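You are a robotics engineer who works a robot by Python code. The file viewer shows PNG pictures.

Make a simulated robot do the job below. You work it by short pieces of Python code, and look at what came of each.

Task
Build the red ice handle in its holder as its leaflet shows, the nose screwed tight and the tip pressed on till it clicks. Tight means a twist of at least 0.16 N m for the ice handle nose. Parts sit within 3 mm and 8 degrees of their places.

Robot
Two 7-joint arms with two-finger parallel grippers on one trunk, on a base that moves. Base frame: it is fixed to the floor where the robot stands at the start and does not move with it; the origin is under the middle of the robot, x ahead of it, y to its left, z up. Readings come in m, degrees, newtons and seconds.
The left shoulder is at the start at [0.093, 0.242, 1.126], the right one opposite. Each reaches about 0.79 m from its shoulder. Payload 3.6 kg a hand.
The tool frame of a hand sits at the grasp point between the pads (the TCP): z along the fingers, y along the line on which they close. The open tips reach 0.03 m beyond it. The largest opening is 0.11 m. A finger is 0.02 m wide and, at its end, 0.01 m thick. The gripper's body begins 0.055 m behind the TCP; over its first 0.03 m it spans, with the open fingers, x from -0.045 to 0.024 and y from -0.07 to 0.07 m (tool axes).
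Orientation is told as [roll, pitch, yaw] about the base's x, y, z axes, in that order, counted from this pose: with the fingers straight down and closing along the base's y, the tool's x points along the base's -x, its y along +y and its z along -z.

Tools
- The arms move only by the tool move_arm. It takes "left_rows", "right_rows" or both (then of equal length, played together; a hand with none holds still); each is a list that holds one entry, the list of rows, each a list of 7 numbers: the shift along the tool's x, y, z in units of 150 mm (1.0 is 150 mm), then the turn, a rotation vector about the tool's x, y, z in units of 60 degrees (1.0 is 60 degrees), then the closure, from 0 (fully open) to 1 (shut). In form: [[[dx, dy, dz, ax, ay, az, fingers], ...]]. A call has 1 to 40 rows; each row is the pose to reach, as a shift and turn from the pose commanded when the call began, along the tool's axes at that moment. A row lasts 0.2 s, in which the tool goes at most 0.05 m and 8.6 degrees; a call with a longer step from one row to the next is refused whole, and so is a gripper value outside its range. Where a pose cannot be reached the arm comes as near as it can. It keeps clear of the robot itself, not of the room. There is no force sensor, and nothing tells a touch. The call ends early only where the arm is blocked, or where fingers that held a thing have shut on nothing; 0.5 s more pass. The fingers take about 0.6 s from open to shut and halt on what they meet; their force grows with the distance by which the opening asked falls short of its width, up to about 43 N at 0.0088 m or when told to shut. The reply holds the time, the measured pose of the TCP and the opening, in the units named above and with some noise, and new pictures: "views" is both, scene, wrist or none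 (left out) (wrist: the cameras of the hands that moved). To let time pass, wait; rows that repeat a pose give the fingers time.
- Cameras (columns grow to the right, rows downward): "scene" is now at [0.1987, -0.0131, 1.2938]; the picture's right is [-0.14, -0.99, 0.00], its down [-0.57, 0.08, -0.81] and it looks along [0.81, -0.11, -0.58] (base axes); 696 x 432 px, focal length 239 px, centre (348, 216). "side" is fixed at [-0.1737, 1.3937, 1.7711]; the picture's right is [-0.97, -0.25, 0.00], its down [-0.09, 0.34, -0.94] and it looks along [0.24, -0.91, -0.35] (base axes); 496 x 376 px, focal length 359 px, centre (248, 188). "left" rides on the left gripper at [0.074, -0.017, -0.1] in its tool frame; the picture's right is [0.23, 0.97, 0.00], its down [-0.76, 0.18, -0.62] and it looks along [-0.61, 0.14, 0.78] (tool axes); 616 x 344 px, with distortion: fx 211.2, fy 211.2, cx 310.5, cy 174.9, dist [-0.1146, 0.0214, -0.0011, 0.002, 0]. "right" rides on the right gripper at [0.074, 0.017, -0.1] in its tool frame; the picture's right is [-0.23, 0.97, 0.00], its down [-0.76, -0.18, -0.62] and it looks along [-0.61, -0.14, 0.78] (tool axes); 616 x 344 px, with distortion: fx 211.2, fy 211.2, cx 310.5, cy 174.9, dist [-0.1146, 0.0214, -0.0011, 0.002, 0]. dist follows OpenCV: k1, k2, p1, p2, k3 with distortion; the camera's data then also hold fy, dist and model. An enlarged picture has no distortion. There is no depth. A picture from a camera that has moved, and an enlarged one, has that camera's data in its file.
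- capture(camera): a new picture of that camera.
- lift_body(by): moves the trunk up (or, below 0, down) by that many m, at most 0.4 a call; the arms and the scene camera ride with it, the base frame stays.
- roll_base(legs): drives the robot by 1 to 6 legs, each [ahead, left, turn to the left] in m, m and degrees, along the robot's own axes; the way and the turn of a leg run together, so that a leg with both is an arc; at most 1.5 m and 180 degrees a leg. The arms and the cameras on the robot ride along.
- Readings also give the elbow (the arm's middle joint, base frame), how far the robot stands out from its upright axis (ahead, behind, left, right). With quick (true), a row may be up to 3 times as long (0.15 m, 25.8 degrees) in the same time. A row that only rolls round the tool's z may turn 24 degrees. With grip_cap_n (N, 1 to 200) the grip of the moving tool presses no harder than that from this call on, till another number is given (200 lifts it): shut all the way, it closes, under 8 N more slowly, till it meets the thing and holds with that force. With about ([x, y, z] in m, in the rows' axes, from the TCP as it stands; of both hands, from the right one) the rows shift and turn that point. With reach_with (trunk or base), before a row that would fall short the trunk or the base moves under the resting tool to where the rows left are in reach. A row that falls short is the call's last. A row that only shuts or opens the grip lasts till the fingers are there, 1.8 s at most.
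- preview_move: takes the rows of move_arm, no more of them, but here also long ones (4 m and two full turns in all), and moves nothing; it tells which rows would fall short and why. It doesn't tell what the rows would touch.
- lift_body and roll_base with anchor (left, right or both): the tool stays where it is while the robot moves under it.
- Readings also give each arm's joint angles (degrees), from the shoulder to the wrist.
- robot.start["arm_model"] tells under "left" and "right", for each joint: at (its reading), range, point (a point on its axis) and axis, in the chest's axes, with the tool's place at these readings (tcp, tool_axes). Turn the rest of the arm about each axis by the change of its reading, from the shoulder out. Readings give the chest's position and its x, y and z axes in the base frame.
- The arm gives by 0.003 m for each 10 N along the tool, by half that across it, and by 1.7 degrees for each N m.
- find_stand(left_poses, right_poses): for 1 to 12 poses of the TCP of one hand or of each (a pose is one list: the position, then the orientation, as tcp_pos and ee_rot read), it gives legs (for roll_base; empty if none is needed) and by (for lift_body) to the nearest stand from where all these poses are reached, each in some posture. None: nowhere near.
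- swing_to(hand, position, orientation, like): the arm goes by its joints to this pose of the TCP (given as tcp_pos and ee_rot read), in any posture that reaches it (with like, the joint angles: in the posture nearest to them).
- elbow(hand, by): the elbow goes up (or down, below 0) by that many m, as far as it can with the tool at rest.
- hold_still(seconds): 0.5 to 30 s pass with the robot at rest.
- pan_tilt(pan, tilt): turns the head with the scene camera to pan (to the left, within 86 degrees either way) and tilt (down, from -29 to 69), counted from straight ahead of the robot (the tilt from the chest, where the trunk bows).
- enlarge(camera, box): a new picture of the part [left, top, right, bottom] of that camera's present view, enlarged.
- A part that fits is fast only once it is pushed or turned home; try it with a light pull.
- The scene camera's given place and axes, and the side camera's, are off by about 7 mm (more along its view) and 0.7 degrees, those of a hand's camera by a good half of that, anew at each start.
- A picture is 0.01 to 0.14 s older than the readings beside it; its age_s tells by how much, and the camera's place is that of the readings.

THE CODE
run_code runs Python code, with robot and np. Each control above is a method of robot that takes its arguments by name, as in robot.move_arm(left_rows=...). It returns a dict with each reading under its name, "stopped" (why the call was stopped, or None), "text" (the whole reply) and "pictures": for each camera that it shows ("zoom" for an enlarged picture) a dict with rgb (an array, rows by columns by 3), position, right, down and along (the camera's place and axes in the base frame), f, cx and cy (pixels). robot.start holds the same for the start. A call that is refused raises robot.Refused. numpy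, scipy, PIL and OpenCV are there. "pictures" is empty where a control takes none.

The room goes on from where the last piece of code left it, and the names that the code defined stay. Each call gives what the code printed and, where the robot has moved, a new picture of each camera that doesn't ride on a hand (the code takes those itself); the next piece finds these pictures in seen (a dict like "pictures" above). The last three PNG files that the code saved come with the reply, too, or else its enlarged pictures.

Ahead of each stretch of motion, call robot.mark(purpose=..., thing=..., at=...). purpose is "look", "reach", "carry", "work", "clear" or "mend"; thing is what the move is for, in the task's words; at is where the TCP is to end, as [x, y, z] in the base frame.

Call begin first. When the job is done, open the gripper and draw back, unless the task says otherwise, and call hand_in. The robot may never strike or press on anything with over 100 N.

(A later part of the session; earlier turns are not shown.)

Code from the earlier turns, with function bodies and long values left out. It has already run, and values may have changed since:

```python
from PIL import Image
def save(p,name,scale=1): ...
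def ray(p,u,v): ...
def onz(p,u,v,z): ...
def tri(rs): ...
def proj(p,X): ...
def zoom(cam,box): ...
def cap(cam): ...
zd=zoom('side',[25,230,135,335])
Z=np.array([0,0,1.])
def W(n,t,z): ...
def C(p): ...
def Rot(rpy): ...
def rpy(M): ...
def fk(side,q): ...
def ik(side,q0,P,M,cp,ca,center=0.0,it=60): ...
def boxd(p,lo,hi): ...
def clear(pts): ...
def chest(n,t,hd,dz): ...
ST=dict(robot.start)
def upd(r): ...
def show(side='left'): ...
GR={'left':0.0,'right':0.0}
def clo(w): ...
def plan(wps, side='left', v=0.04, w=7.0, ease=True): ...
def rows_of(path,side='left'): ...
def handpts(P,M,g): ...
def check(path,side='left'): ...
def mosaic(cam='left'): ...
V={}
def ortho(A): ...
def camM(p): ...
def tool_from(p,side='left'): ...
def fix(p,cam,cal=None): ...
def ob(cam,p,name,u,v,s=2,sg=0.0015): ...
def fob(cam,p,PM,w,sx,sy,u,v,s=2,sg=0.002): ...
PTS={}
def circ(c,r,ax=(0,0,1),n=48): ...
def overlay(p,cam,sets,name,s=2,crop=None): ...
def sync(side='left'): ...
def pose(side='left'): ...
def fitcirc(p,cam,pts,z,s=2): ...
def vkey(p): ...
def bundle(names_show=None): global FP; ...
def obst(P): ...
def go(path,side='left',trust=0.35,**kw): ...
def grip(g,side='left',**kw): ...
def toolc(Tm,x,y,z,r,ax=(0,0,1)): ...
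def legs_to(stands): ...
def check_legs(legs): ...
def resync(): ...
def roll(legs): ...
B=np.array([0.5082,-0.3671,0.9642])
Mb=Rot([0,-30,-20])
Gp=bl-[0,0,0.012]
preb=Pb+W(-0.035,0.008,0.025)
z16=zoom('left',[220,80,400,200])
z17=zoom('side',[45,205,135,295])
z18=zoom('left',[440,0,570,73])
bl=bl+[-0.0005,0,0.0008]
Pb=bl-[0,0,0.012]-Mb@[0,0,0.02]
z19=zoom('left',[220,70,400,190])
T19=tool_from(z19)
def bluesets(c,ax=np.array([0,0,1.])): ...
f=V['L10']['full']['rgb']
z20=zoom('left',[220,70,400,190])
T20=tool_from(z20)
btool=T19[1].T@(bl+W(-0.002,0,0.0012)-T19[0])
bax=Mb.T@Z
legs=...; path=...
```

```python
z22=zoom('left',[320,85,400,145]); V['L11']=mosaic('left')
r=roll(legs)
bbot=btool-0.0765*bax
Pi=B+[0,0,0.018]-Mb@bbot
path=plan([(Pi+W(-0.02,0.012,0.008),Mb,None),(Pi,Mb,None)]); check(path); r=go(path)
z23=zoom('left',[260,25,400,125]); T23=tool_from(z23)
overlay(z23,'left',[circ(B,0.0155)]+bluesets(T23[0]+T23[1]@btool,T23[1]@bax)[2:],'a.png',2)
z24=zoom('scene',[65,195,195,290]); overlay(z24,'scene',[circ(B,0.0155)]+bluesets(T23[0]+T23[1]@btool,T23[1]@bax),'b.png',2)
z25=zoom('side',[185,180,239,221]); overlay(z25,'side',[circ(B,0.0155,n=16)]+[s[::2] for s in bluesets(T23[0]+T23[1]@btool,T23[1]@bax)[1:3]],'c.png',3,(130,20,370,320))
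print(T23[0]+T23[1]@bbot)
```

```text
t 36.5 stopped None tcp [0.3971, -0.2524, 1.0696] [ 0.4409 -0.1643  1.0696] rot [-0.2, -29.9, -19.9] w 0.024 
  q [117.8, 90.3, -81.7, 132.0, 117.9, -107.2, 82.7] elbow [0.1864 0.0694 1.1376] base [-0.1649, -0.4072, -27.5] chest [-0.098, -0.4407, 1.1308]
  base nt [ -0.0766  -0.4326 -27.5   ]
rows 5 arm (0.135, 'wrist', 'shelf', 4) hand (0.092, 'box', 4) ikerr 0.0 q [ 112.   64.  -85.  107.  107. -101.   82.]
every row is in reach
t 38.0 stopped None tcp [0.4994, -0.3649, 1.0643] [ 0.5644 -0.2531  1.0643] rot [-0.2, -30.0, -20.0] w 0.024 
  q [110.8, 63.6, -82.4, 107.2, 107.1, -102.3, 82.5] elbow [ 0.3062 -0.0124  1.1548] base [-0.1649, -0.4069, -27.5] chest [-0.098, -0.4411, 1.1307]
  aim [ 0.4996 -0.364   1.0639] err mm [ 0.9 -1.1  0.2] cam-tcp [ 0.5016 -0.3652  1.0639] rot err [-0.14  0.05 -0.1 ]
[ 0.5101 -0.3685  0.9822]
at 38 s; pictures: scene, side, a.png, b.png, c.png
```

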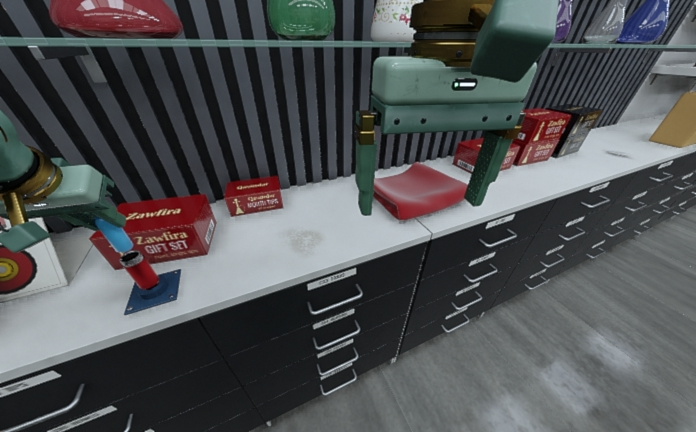

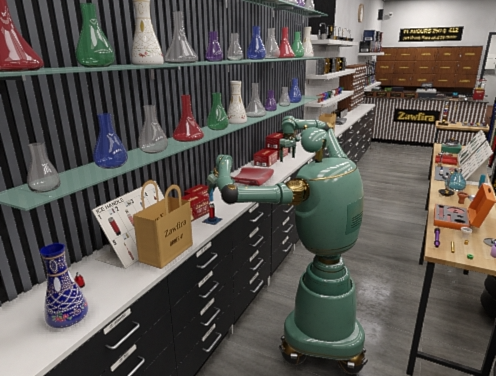

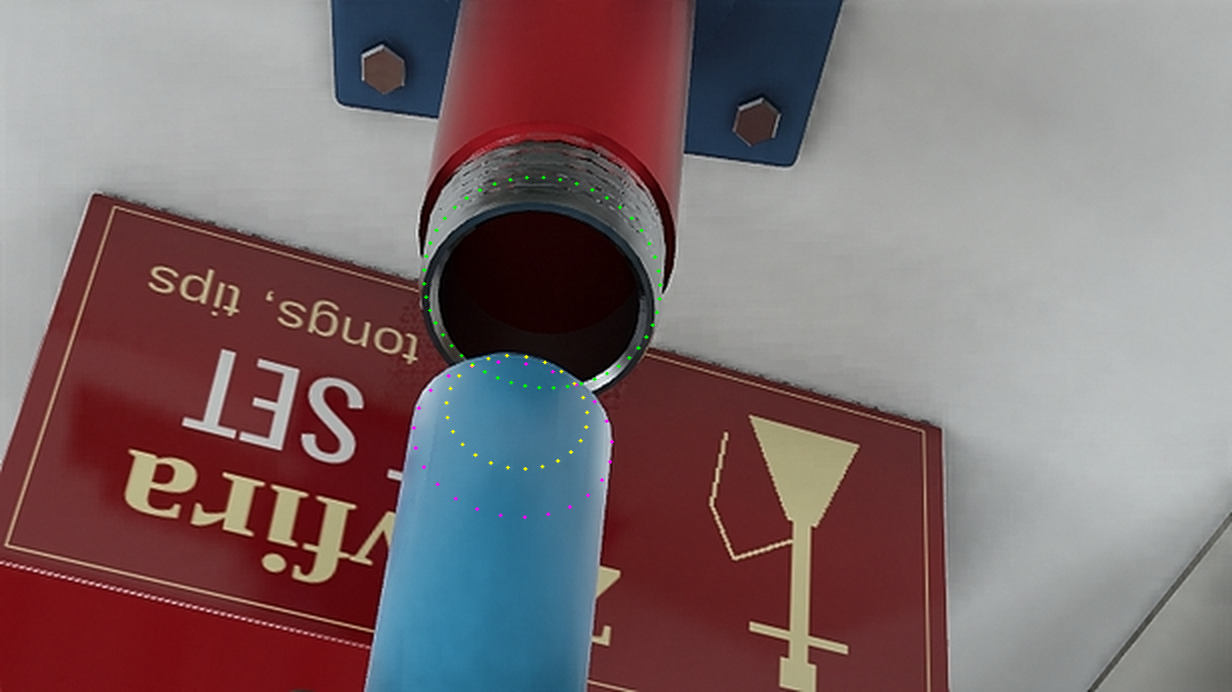

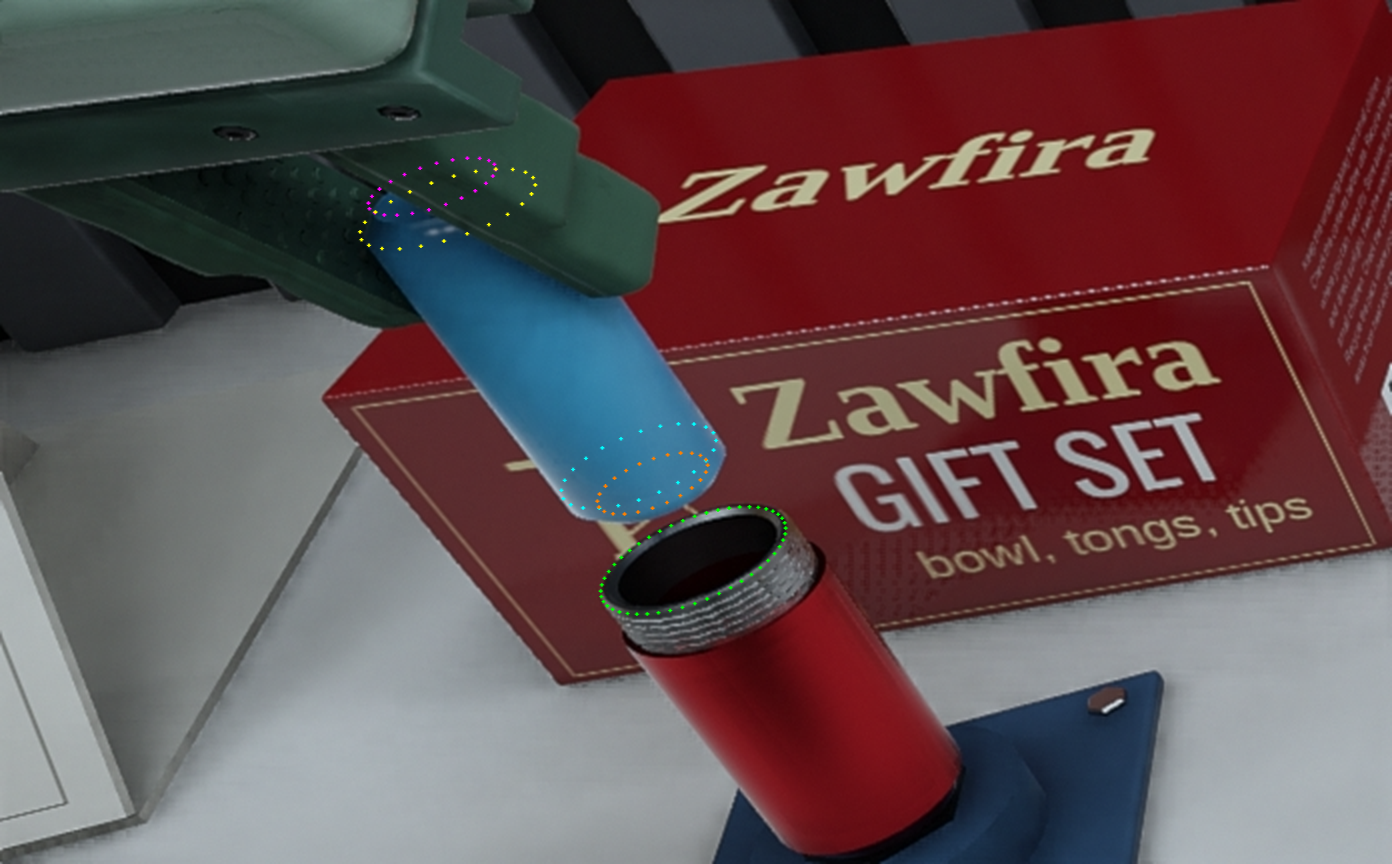

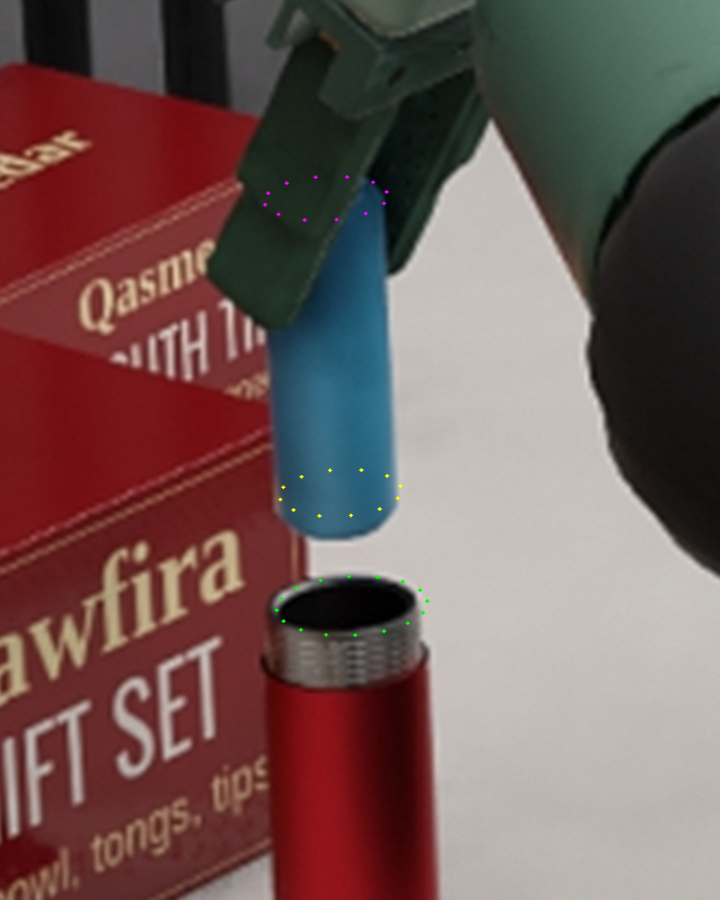

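```python
p0,M0=pose(); dz=p0[2]-0.9975
path=[(p0+[0,0,-d],M0,1.0) for d in(0.007,0.014,0.019,0.024,0.031,0.040,0.050,0.059,dz)]
r=go(path); z26=zoom('left',[240,70,390,185]); T26=tool_from(z26)
overlay(z26,'left',[circ(B,0.0155)]+bluesets(T26[0]+T26[1]@btool,T26[1]@bax)[:2],'a.png',2); save(zoom('scene',[75,215,195,300]),'b.png',1)
```

```text
t 40.0 stopped None tcp [0.5, -0.365, 0.9968] [ 0.565  -0.2531  0.9968] rot [-0.1, -29.9, -19.9] w 0.024 
  q [103.7, 65.4, -86.0, 109.9, 96.2, -91.8, 81.2] elbow [ 0.3021 -0.0056  1.1352] base [-0.1649, -0.4069, -27.5] chest [-0.0992, -0.4416, 1.132]
  aim [ 0.4999 -0.3644  0.9975] err mm [ 0.7 -0.6 -0.5] cam-tcp [ 0.5012 -0.3648  0.9972] rot err [0.04 0.09 0.06]
at 40 s; pictures: scene, side, a.png, b.png
```

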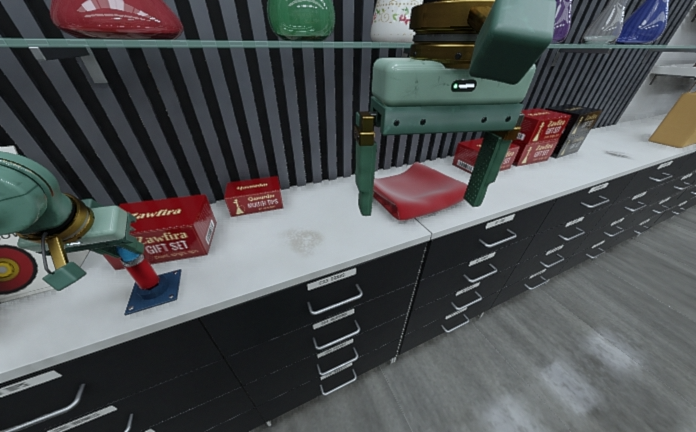

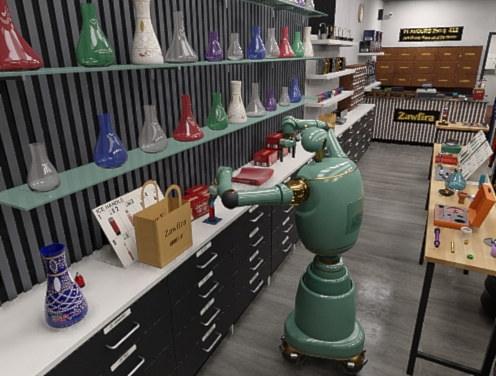

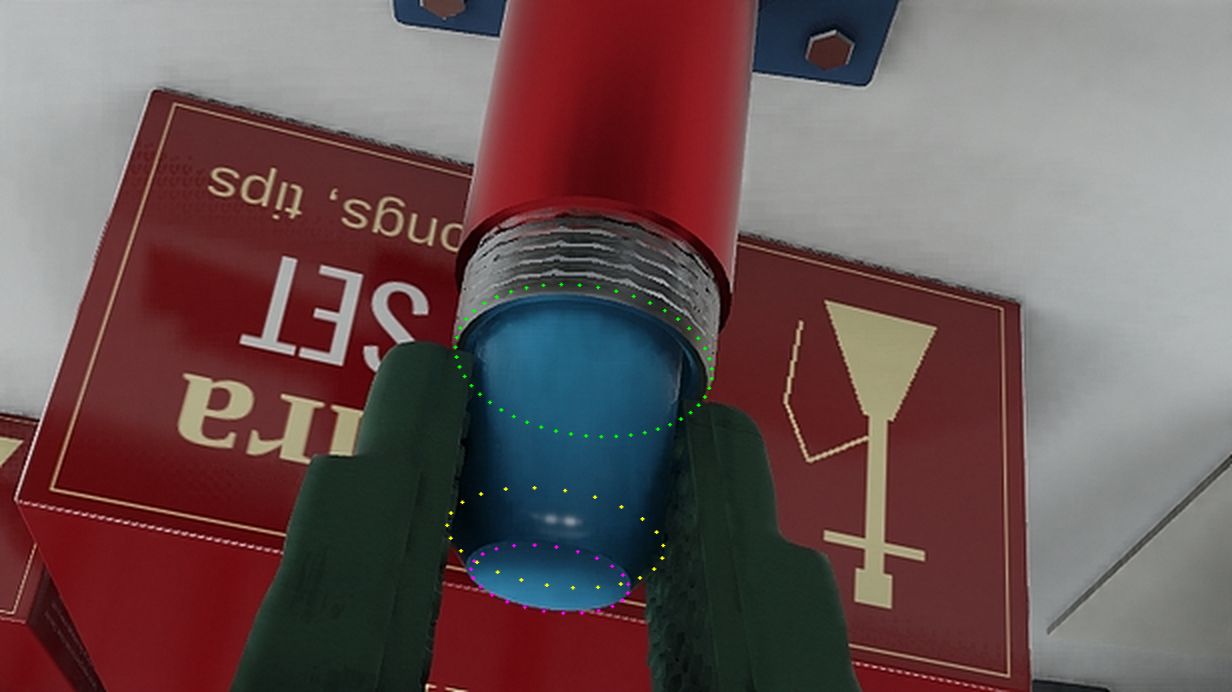

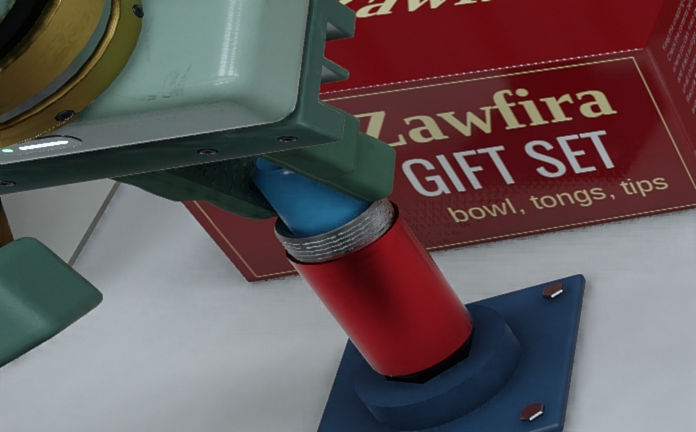

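```python
robot.mark(purpose='clear',thing='blue insert of the ice handle',at=list(map(float,W(0.42,-0.15,1.04))))
p0,M0=pose()
path=[(p0,M0,clo(0.04)),(p0,M0,clo(0.06))]; GR['left']=clo(0.06)
path+=plan([(p0+W(-0.03,0.008,0.035),[0,-25,-19],None),(W(0.42,-0.15,1.04),[0,0,-12],clo(0.065))]); check(path); r=go(path)
z27=zoom('scene',[85,220,205,305]); z28=zoom('left',[170,120,310,215])
B=np.array([0.5092,-0.3679,0.9640])
for z_,c,n in((z27,'scene','a.png'),(z28,'left','b.png')): overlay(z_,c,[circ(B,0.0155),circ(B+[0,0,0.023],0.009),circ(B-[0,0,0.012],0.017)],n,2)
save(z22,'c.png',2)
legs=legs_to([(-0.08,0.125,-27.5),(0.07,0.19,-27.5)]); m,e=check_legs(legs)
```

```text
rows 9 arm (0.139, 'fore', 'bag', 0) hand (0.05, 'box', 1) ikerr 0.0 q [ 122.   82.  -92.  117.  149. -132.  100.]
every row is in reach
t 42.9 stopped None tcp [0.3809, -0.2352, 1.0421] [ 0.4215 -0.1509  1.0421] rot [0.3, -0.3, -12.2] w 0.0631 
  q [120.9, 81.9, -90.7, 117.3, 149.6, -132.9, 101.1] elbow [0.2254 0.0504 1.1533] base [-0.1649, -0.4069, -27.5] chest [-0.0993, -0.4416, 1.132]
  aim [ 0.3796 -0.234   1.04  ] err mm [ 0.9 -1.   1.7] cam-tcp [ 0.3802 -0.2349  1.0412] rot err [ 0.27 -0.34 -0.23]
[[-0.1521126576007185, 0.5361417909074928, 0.0], [0.12717407353620677, 0.10272173587029902, 0.0]] {'left arm': (0.034, 'wrist', 'handles'), 'left hand': (0.04, 'handles'), 'right arm': (0.116, 'wrist', 'handles'), 'right hand': (0.058, 'handles')} left tcp ends [0.5682 0.4714 1.0421]
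at 43 s; pictures: scene, side, a.png, b.png, c.png
```

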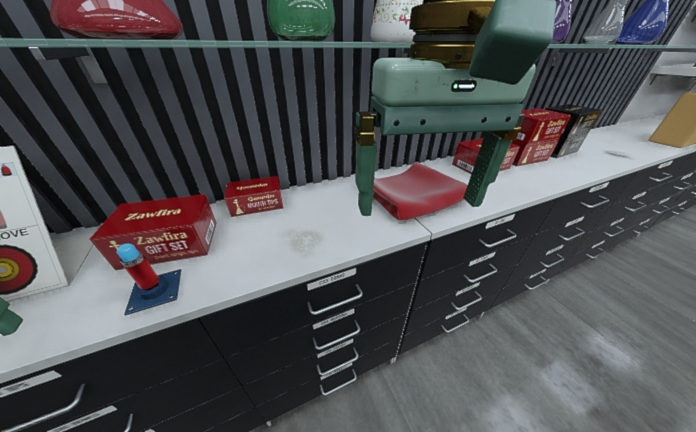

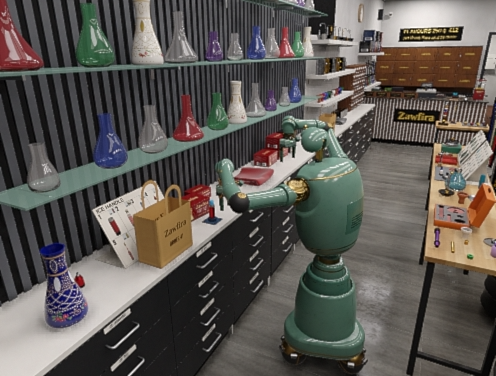

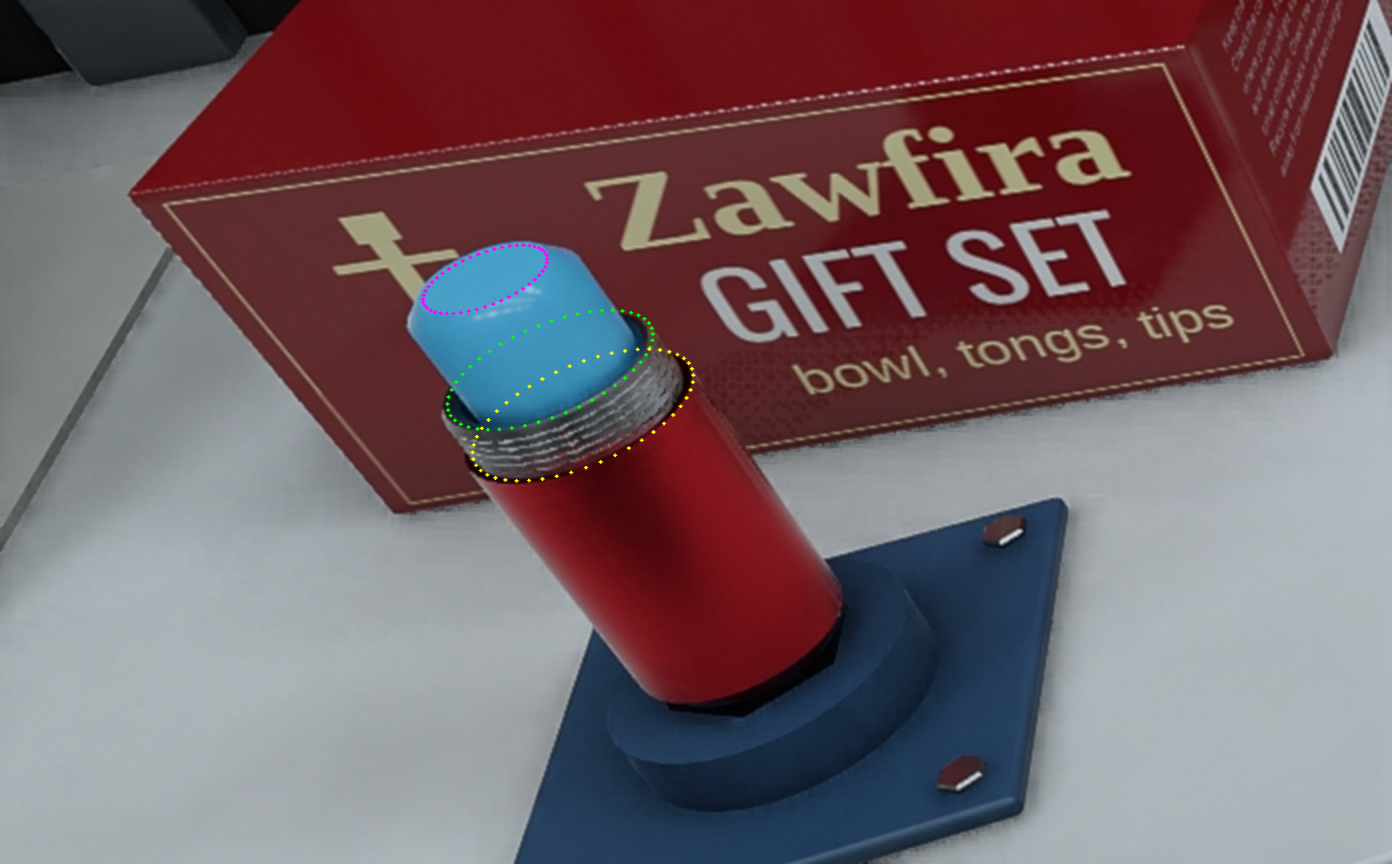

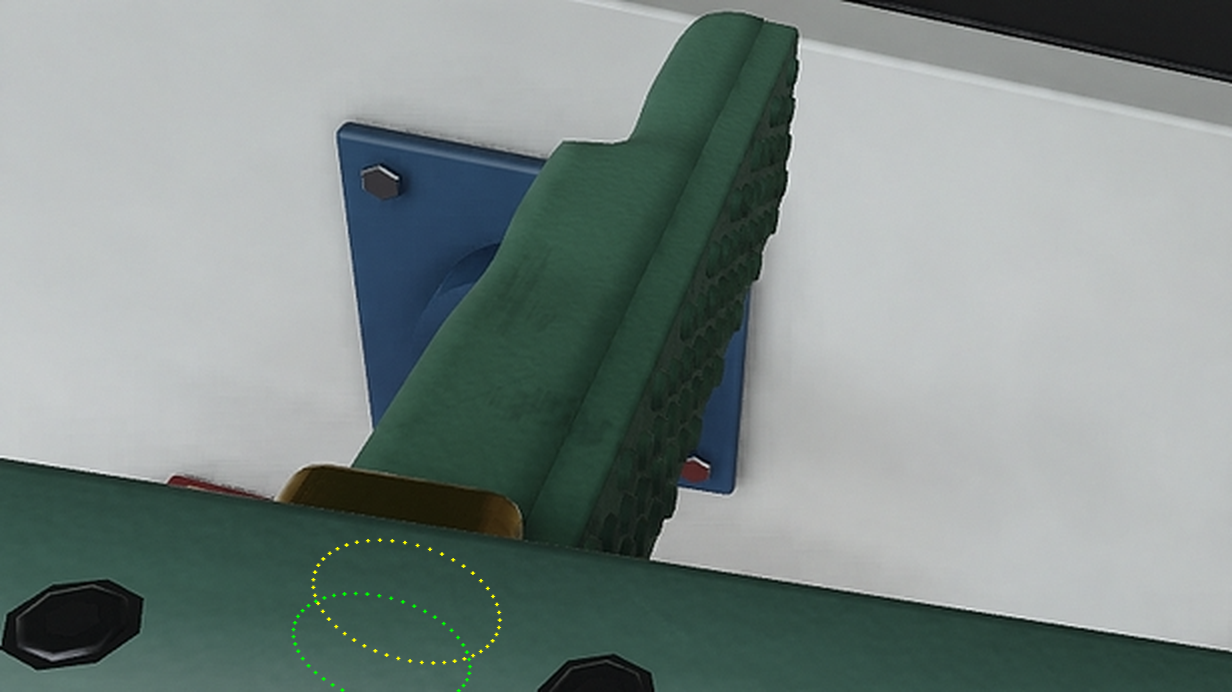

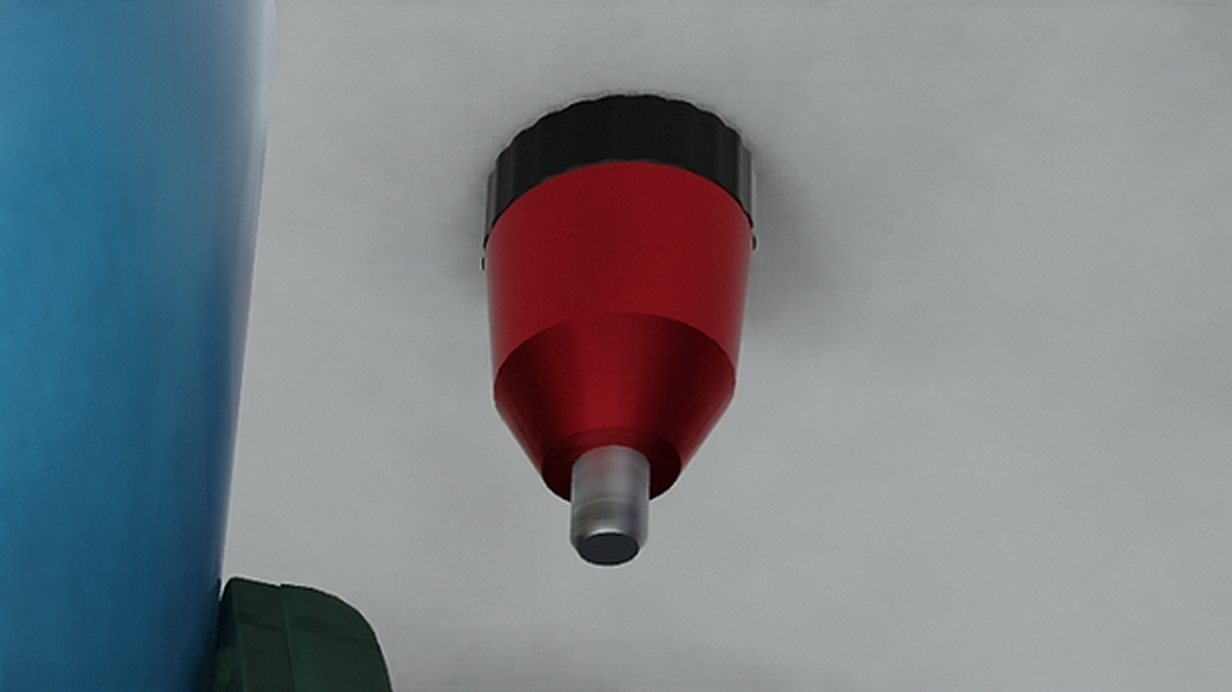

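```python
ob('left',z22,'nosetop',608,549)
bundle(['nosetop','body'])
nt_=PTS['nosetop']
NP=[(0,0.0037),(0.0125,0.005),(0.0125,0.009),(0.029,0.0163),(0.053,0.0193),(0.065,0.0202)]
def nosesets(c,ax=np.array([0,0,1.]),n=32): return [circ(c-d*ax,r_,ax,n) for d,r_ in NP]
overlay(z22,'left',nosesets(nt_),'a.png',2)
robot.mark(purpose='reach',thing='ice handle nose',at=[float(nt_[0]),float(nt_[1]),0.892])
r=roll(legs); V['L12']=mosaic('left'); save(V['L12']['full'],'b.png',2); V['R3']=mosaic('right'); save(zoom('right',[380,20,616,220]),'c.png',2)
```

```text
scene [-0.6  0.3 -5.1] [-0.51  0.86  0.02] +- [2.  1.5 1.3] [0.16 0.14 0.1 ]
side [-1.3 -0.2  1.2] [-0.5  -0.3   0.41] +- [5.6 5.6 4.5] [0.16 0.16 0.22]
left [ 3.3  1.1 -3. ] [-0.04  0.04  0.04] +- [0.5 0.6 0.9] [0.13 0.16 0.13]
right [0.4 2.4 1.4] [-0.09  0.03 -0.19] +- [2.3 2.2 2.7] [0.26 0.26 0.28]
finger [0.0097 0.0006 0.0301]
body [ 0.5094 -0.3679  0.9636] [0.0011 0.0005 0.0018] [ 0.5748 -0.2539  0.9636]
nosetop [0.8367 0.351  0.9245] [0.0012 0.0009 0.0013] [0.7455 0.5173 0.9245]
rms 0.37633887644264274 []
t 49.3 stopped None tcp [0.6504, 0.3393, 1.041] [0.5656 0.4671 1.041 ] rot [0.4, -0.2, -12.1] w 0.0631 
  q [120.9, 81.8, -90.7, 117.4, 149.7, -133.0, 101.2] elbow [0.3737 0.6687 1.1508] base [0.109, 0.1663, -27.6] chest [0.1734, 0.1342, 1.1305]
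  base nt [  0.072    0.1853 -27.6   ]
at 49 s; pictures: scene, side, a.png, b.png, c.png
```

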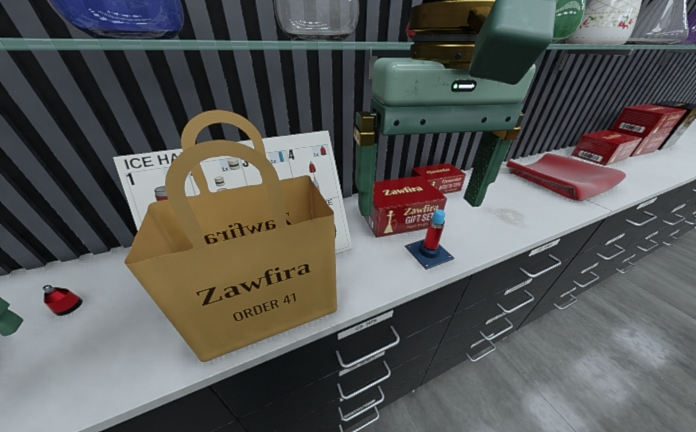

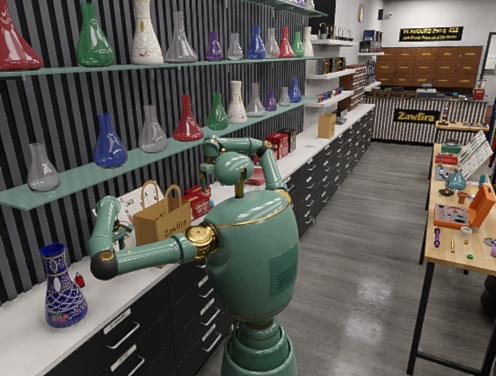

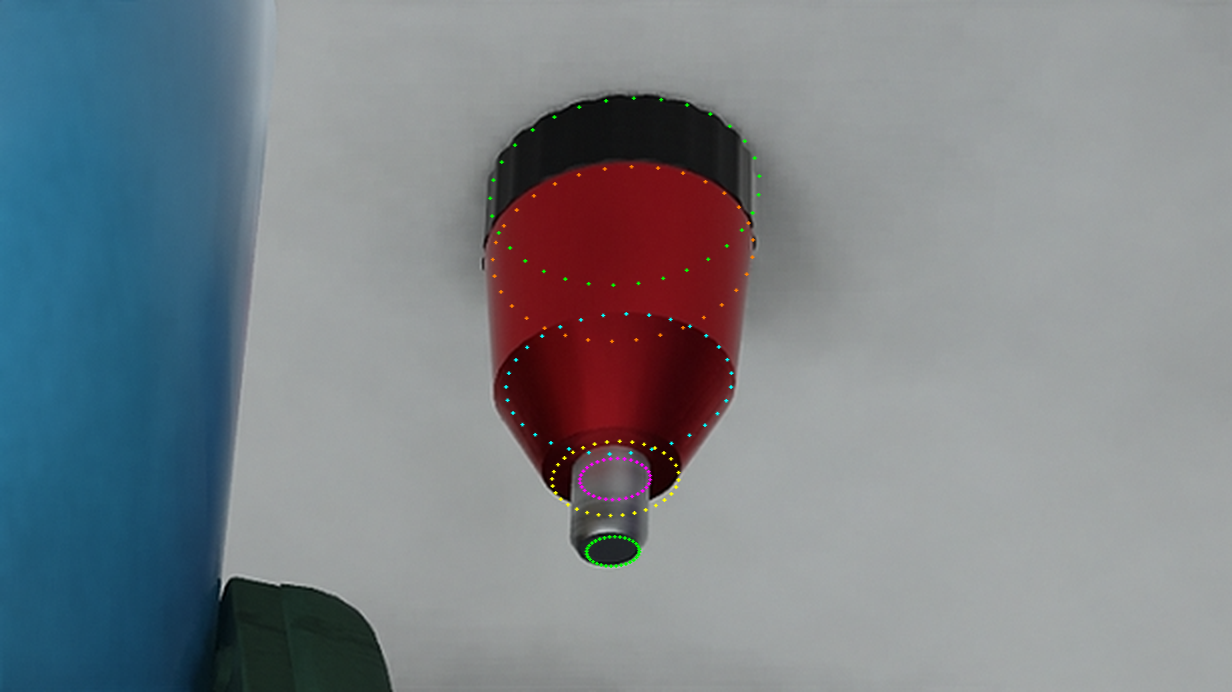

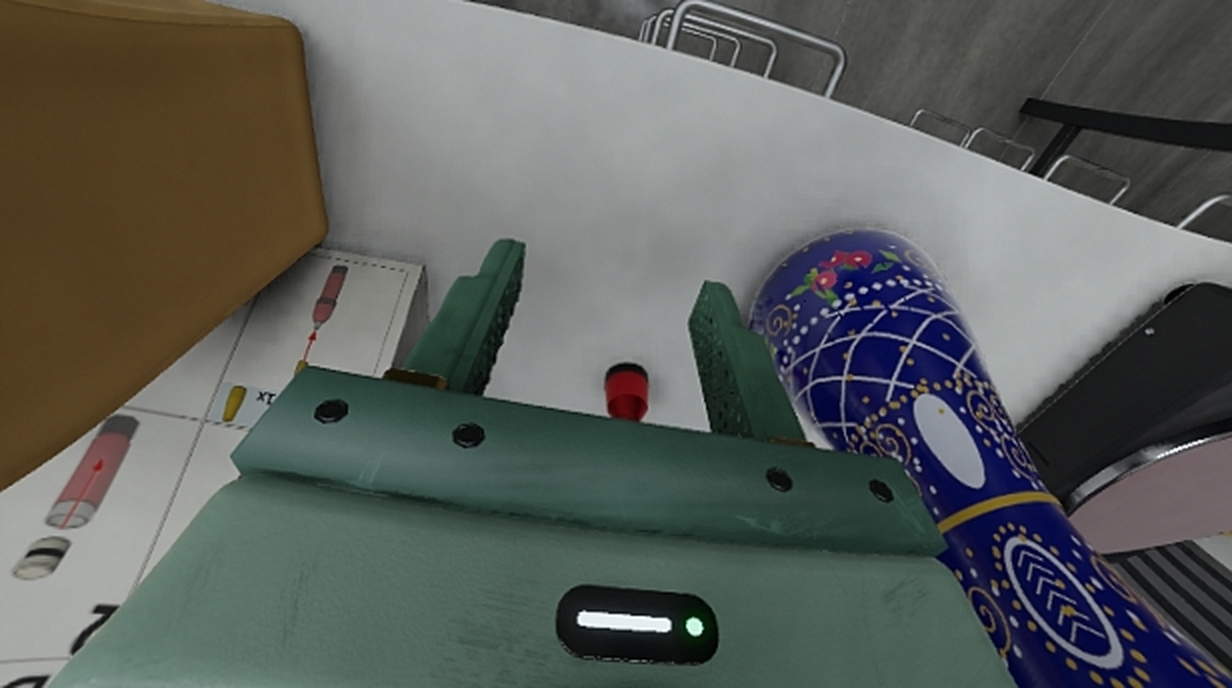

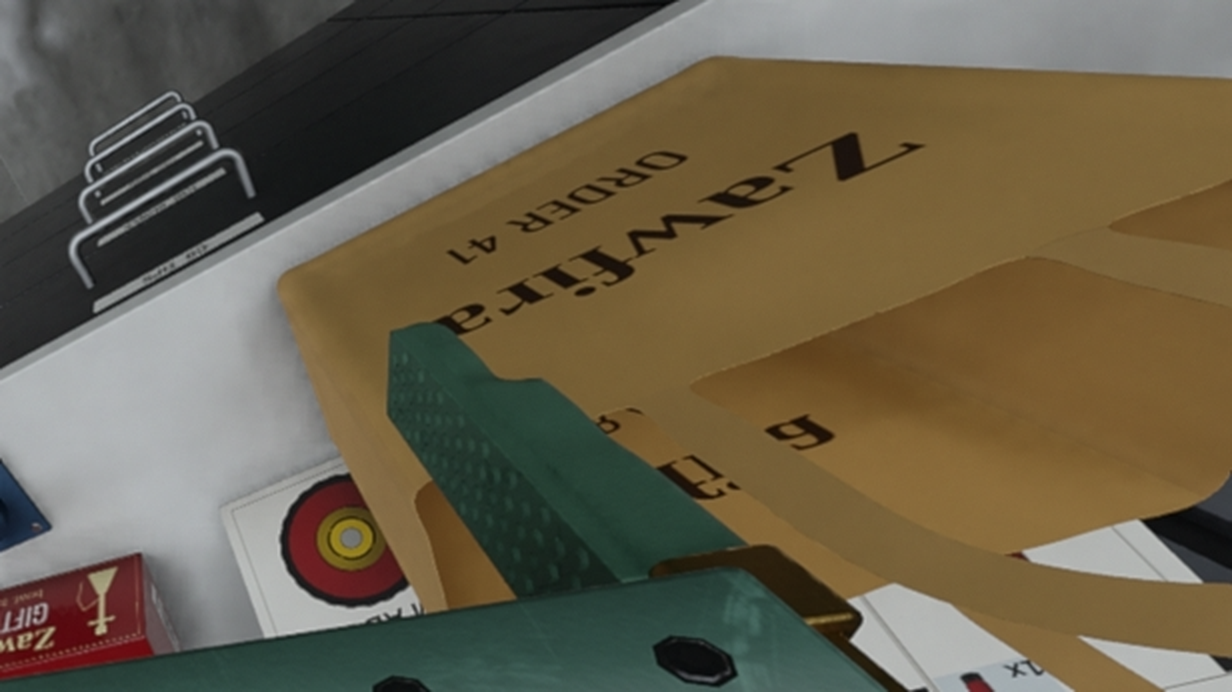

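```python
NP=[(0,0.004),(0.014,0.0055),(0.014,0.0097),(0.0285,0.017),(0.053,0.0197),(0.065,0.0202)]
Mn=Rot([0,0,-12]); Pn=np.array([nt_[0],nt_[1],0.8925])
path=plan([(W(0.70,0.508,0.96),Mn,None),(Pn+W(-0.004,0,0.018),Mn,None),(Pn,Mn,None)],v=0.035); check(path)
z29=zoom('left',[280,165,350,215]); overlay(z29,'left',nosesets(nt_),'a.png',2)
```

```text
rows 9 arm (0.022, 'fore', 'vase', 6) hand (0.028, 'vase', 8) ikerr 0.0 q [  96.   60.  -89.   65.  121. -103.   53.]
every row is in reach
at 49 s; pictures: scene, side, a.png
```

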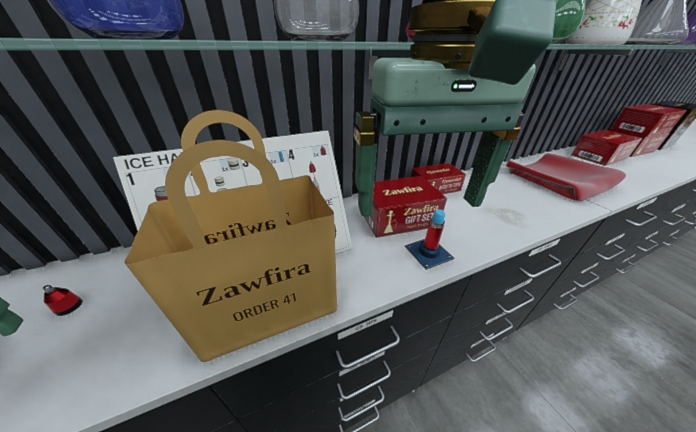

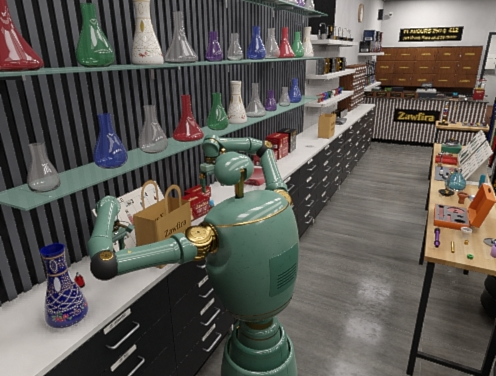

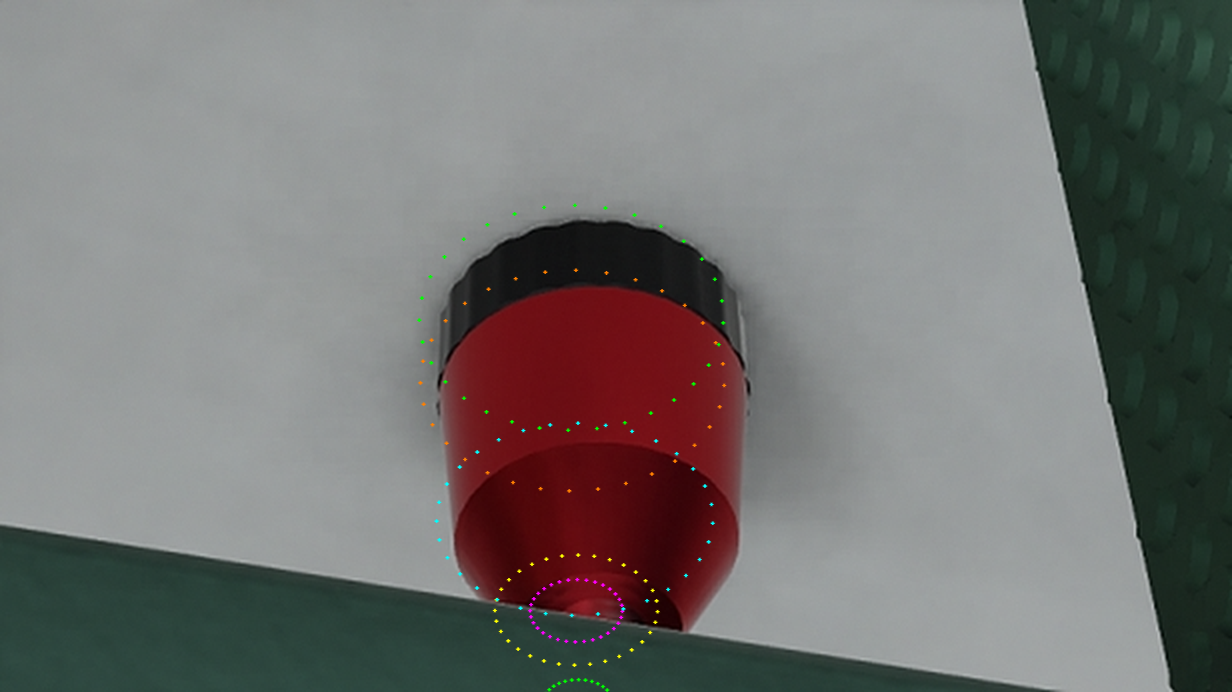

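```python
zS=V['S1']['tiles'][0]
vt,e=tri([ray(fix(zS,'scene'),219/2,154/2),ray(fix(zd,'side'),298/2,136/2)]); print(C(vt),e)
print(fitcirc(zS,'scene',[(50,180),(130,143),(250,122),(340,118),(386,132),(330,163),(220,186),(110,193)],vt[2]))
def armline(pts): return np.vstack([np.linspace(pts[3],pts[4],6),np.linspace(pts[4],pts[5],14)])
cp=np.array(ST['chest position']); ca=np.array(ST['chest axes']).T
def swivel(q,dz):
    q=np.array(q,float); P,M=pose(); z0=(fk('left',q)[2]@ca.T+cp)[3,2]
    for k in range(300):
        p,m,pts,axs=fk('left',q); J=np.vstack([np.cross(axs,p-pts).T,axs.T]); nv=np.linalg.svd(J)[2][-1]
        z=(pts@ca.T+cp)[3,2]
        if z>=z0+dz: break
        if (fk('left',q+nv)[2]@ca.T+cp)[3,2]<z: nv=-nv
        q=q+nv
    return q
for dz in(0,0.08,0.14,0.18):
    q=swivel(ST['left_joint angles'],dz); q0=q.copy(); out=[]
    for P,M,g in path:
        q,e,pts=ik('left',q,P,M,cp,ca); A=armline(pts); out.append(np.hypot(np.maximum(np.linalg.norm((A-vt)[:,:2],axis=1)-0.038,0),np.maximum(A[:,2]-vt[2],0)).min())
    print(dz,q0.round(0),np.array(out).round(3),C(pts[3]),C(pts[4]),q.round(0))
zz=zoom('side',[30,180,170,300]); pts=fk('left',ST['left_joint angles'])[2]@ca.T+cp; ax=pts[5]-pts[4]
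overlay(zz,'side',[armline(pts),circ(pts[4],0.045,ax,24),circ((pts[4]+pts[5])/2,0.04,ax,24),circ(pts[5],0.04,ax,24),circ(vt,0.038)],'a.png',2)
```

```text
[0.6312 0.6671 1.1436] [0.0006, 0.0006]
(array([0.755 , 0.5183, 1.1436]), np.float64(0.040970740576793736), np.float64(0.0033603654245750944), array([226.95  , 153.2485]))
0 [ 121.   82.  -91.  117.  150. -133.  101.] [0.137 0.119 0.101 0.085 0.072 0.064 0.06  0.06  0.061] [0.4671 0.5928 1.1081] [0.5633 0.5872 1.0996] [  96.   60.  -89.   65.  121. -103.   53.]
0.08 [ 181.   71. -161.  117.  144. -107.   81.] [0.154 0.136 0.119 0.103 0.09  0.079 0.072 0.07  0.07 ] [0.477  0.5748 1.1743] [0.5712 0.5728 1.1525] [ 121.   54. -136.   65.  138.  -82.   41.]
0.14 [ 187.   58. -175.  117.  144.  -90.   68.] [0.154 0.136 0.119 0.103 0.09  0.079 0.072 0.07  0.07 ] [0.477  0.5748 1.1743] [0.5712 0.5728 1.1525] [ 121.   54. -136.   65.  138.  -82.   41.]
0.18 [ 187.   48. -183.  117.  148.  -78.   58.] [0.154 0.137 0.119 0.104 0.09  0.079 0.072 0.07  0.07 ] [0.477  0.5748 1.1744] [0.5712 0.5728 1.1526] [ 121.   54. -136.   65.  138.  -82.   41.]
at 49 s; pictures: a.png
```

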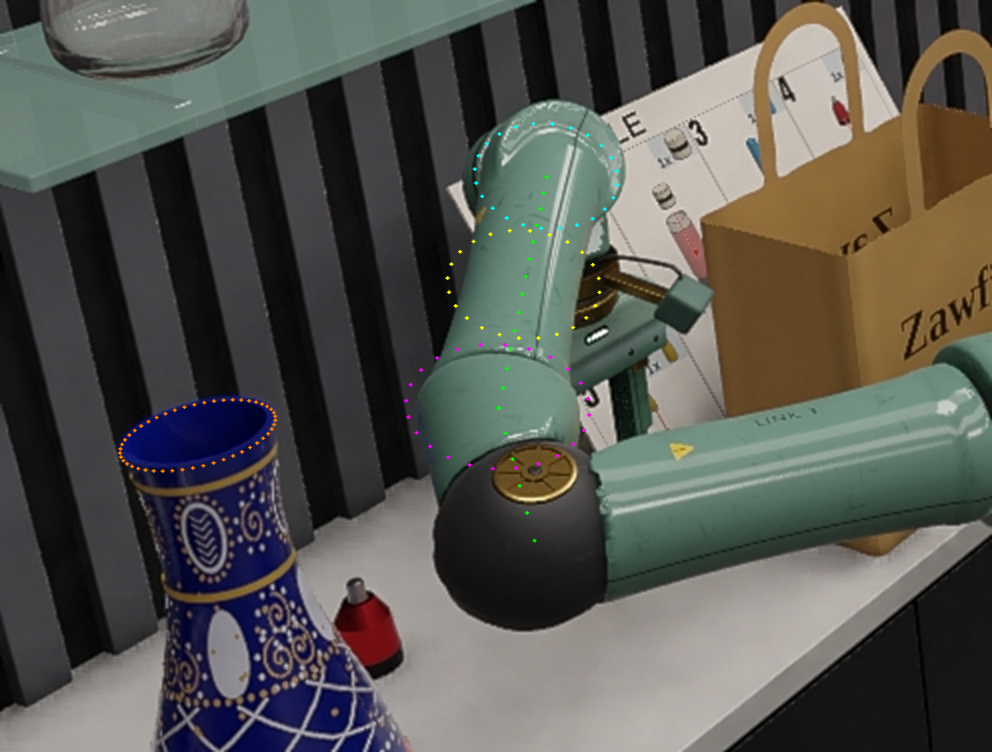

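```python
Pn=np.array([nt_[0],nt_[1],0.8925])+W(0.0015,0.0015,0)
path=plan([(W(0.68,0.48,0.975),Mn,None),(Pn+W(-0.008,-0.002,0.045),Mn,None)],v=0.035); check(path); r=go(path)
z30=zoom('left',[240,85,390,195]); overlay(z30,'left',nosesets(nt_),'a.png',2); save(cap('left'),'b.png',2)
z31=zoom('scene',[0,240,130,330]); overlay(z31,'scene',nosesets(nt_),'c.png',2)
```

```text
rows 8 arm (0.022, 'fore', 'vase', 7) hand (0.04, 'vase', 7) ikerr 0.0 q [ 101.   62.  -88.   69.  125. -110.   58.]
every row is in reach
t 51.2 stopped None tcp [0.8297, 0.35, 0.9368] [0.7388 0.5149 0.9368] rot [-0.2, 0.2, -12.3] w 0.0631 
  q [99.5, 62.2, -86.8, 69.5, 124.7, -110.8, 58.5] elbow [0.4606 0.6006 1.1225] base [0.1089, 0.1662, -27.6] chest [0.1737, 0.1342, 1.1305]
  aim [0.8303 0.3518 0.9375] err mm [-0.7 -1.8 -1.1] cam-tcp [0.8294 0.3502 0.936 ] rot err [-0.16  0.18 -0.28]
at 51 s; pictures: scene, side, a.png, b.png, c.png
```

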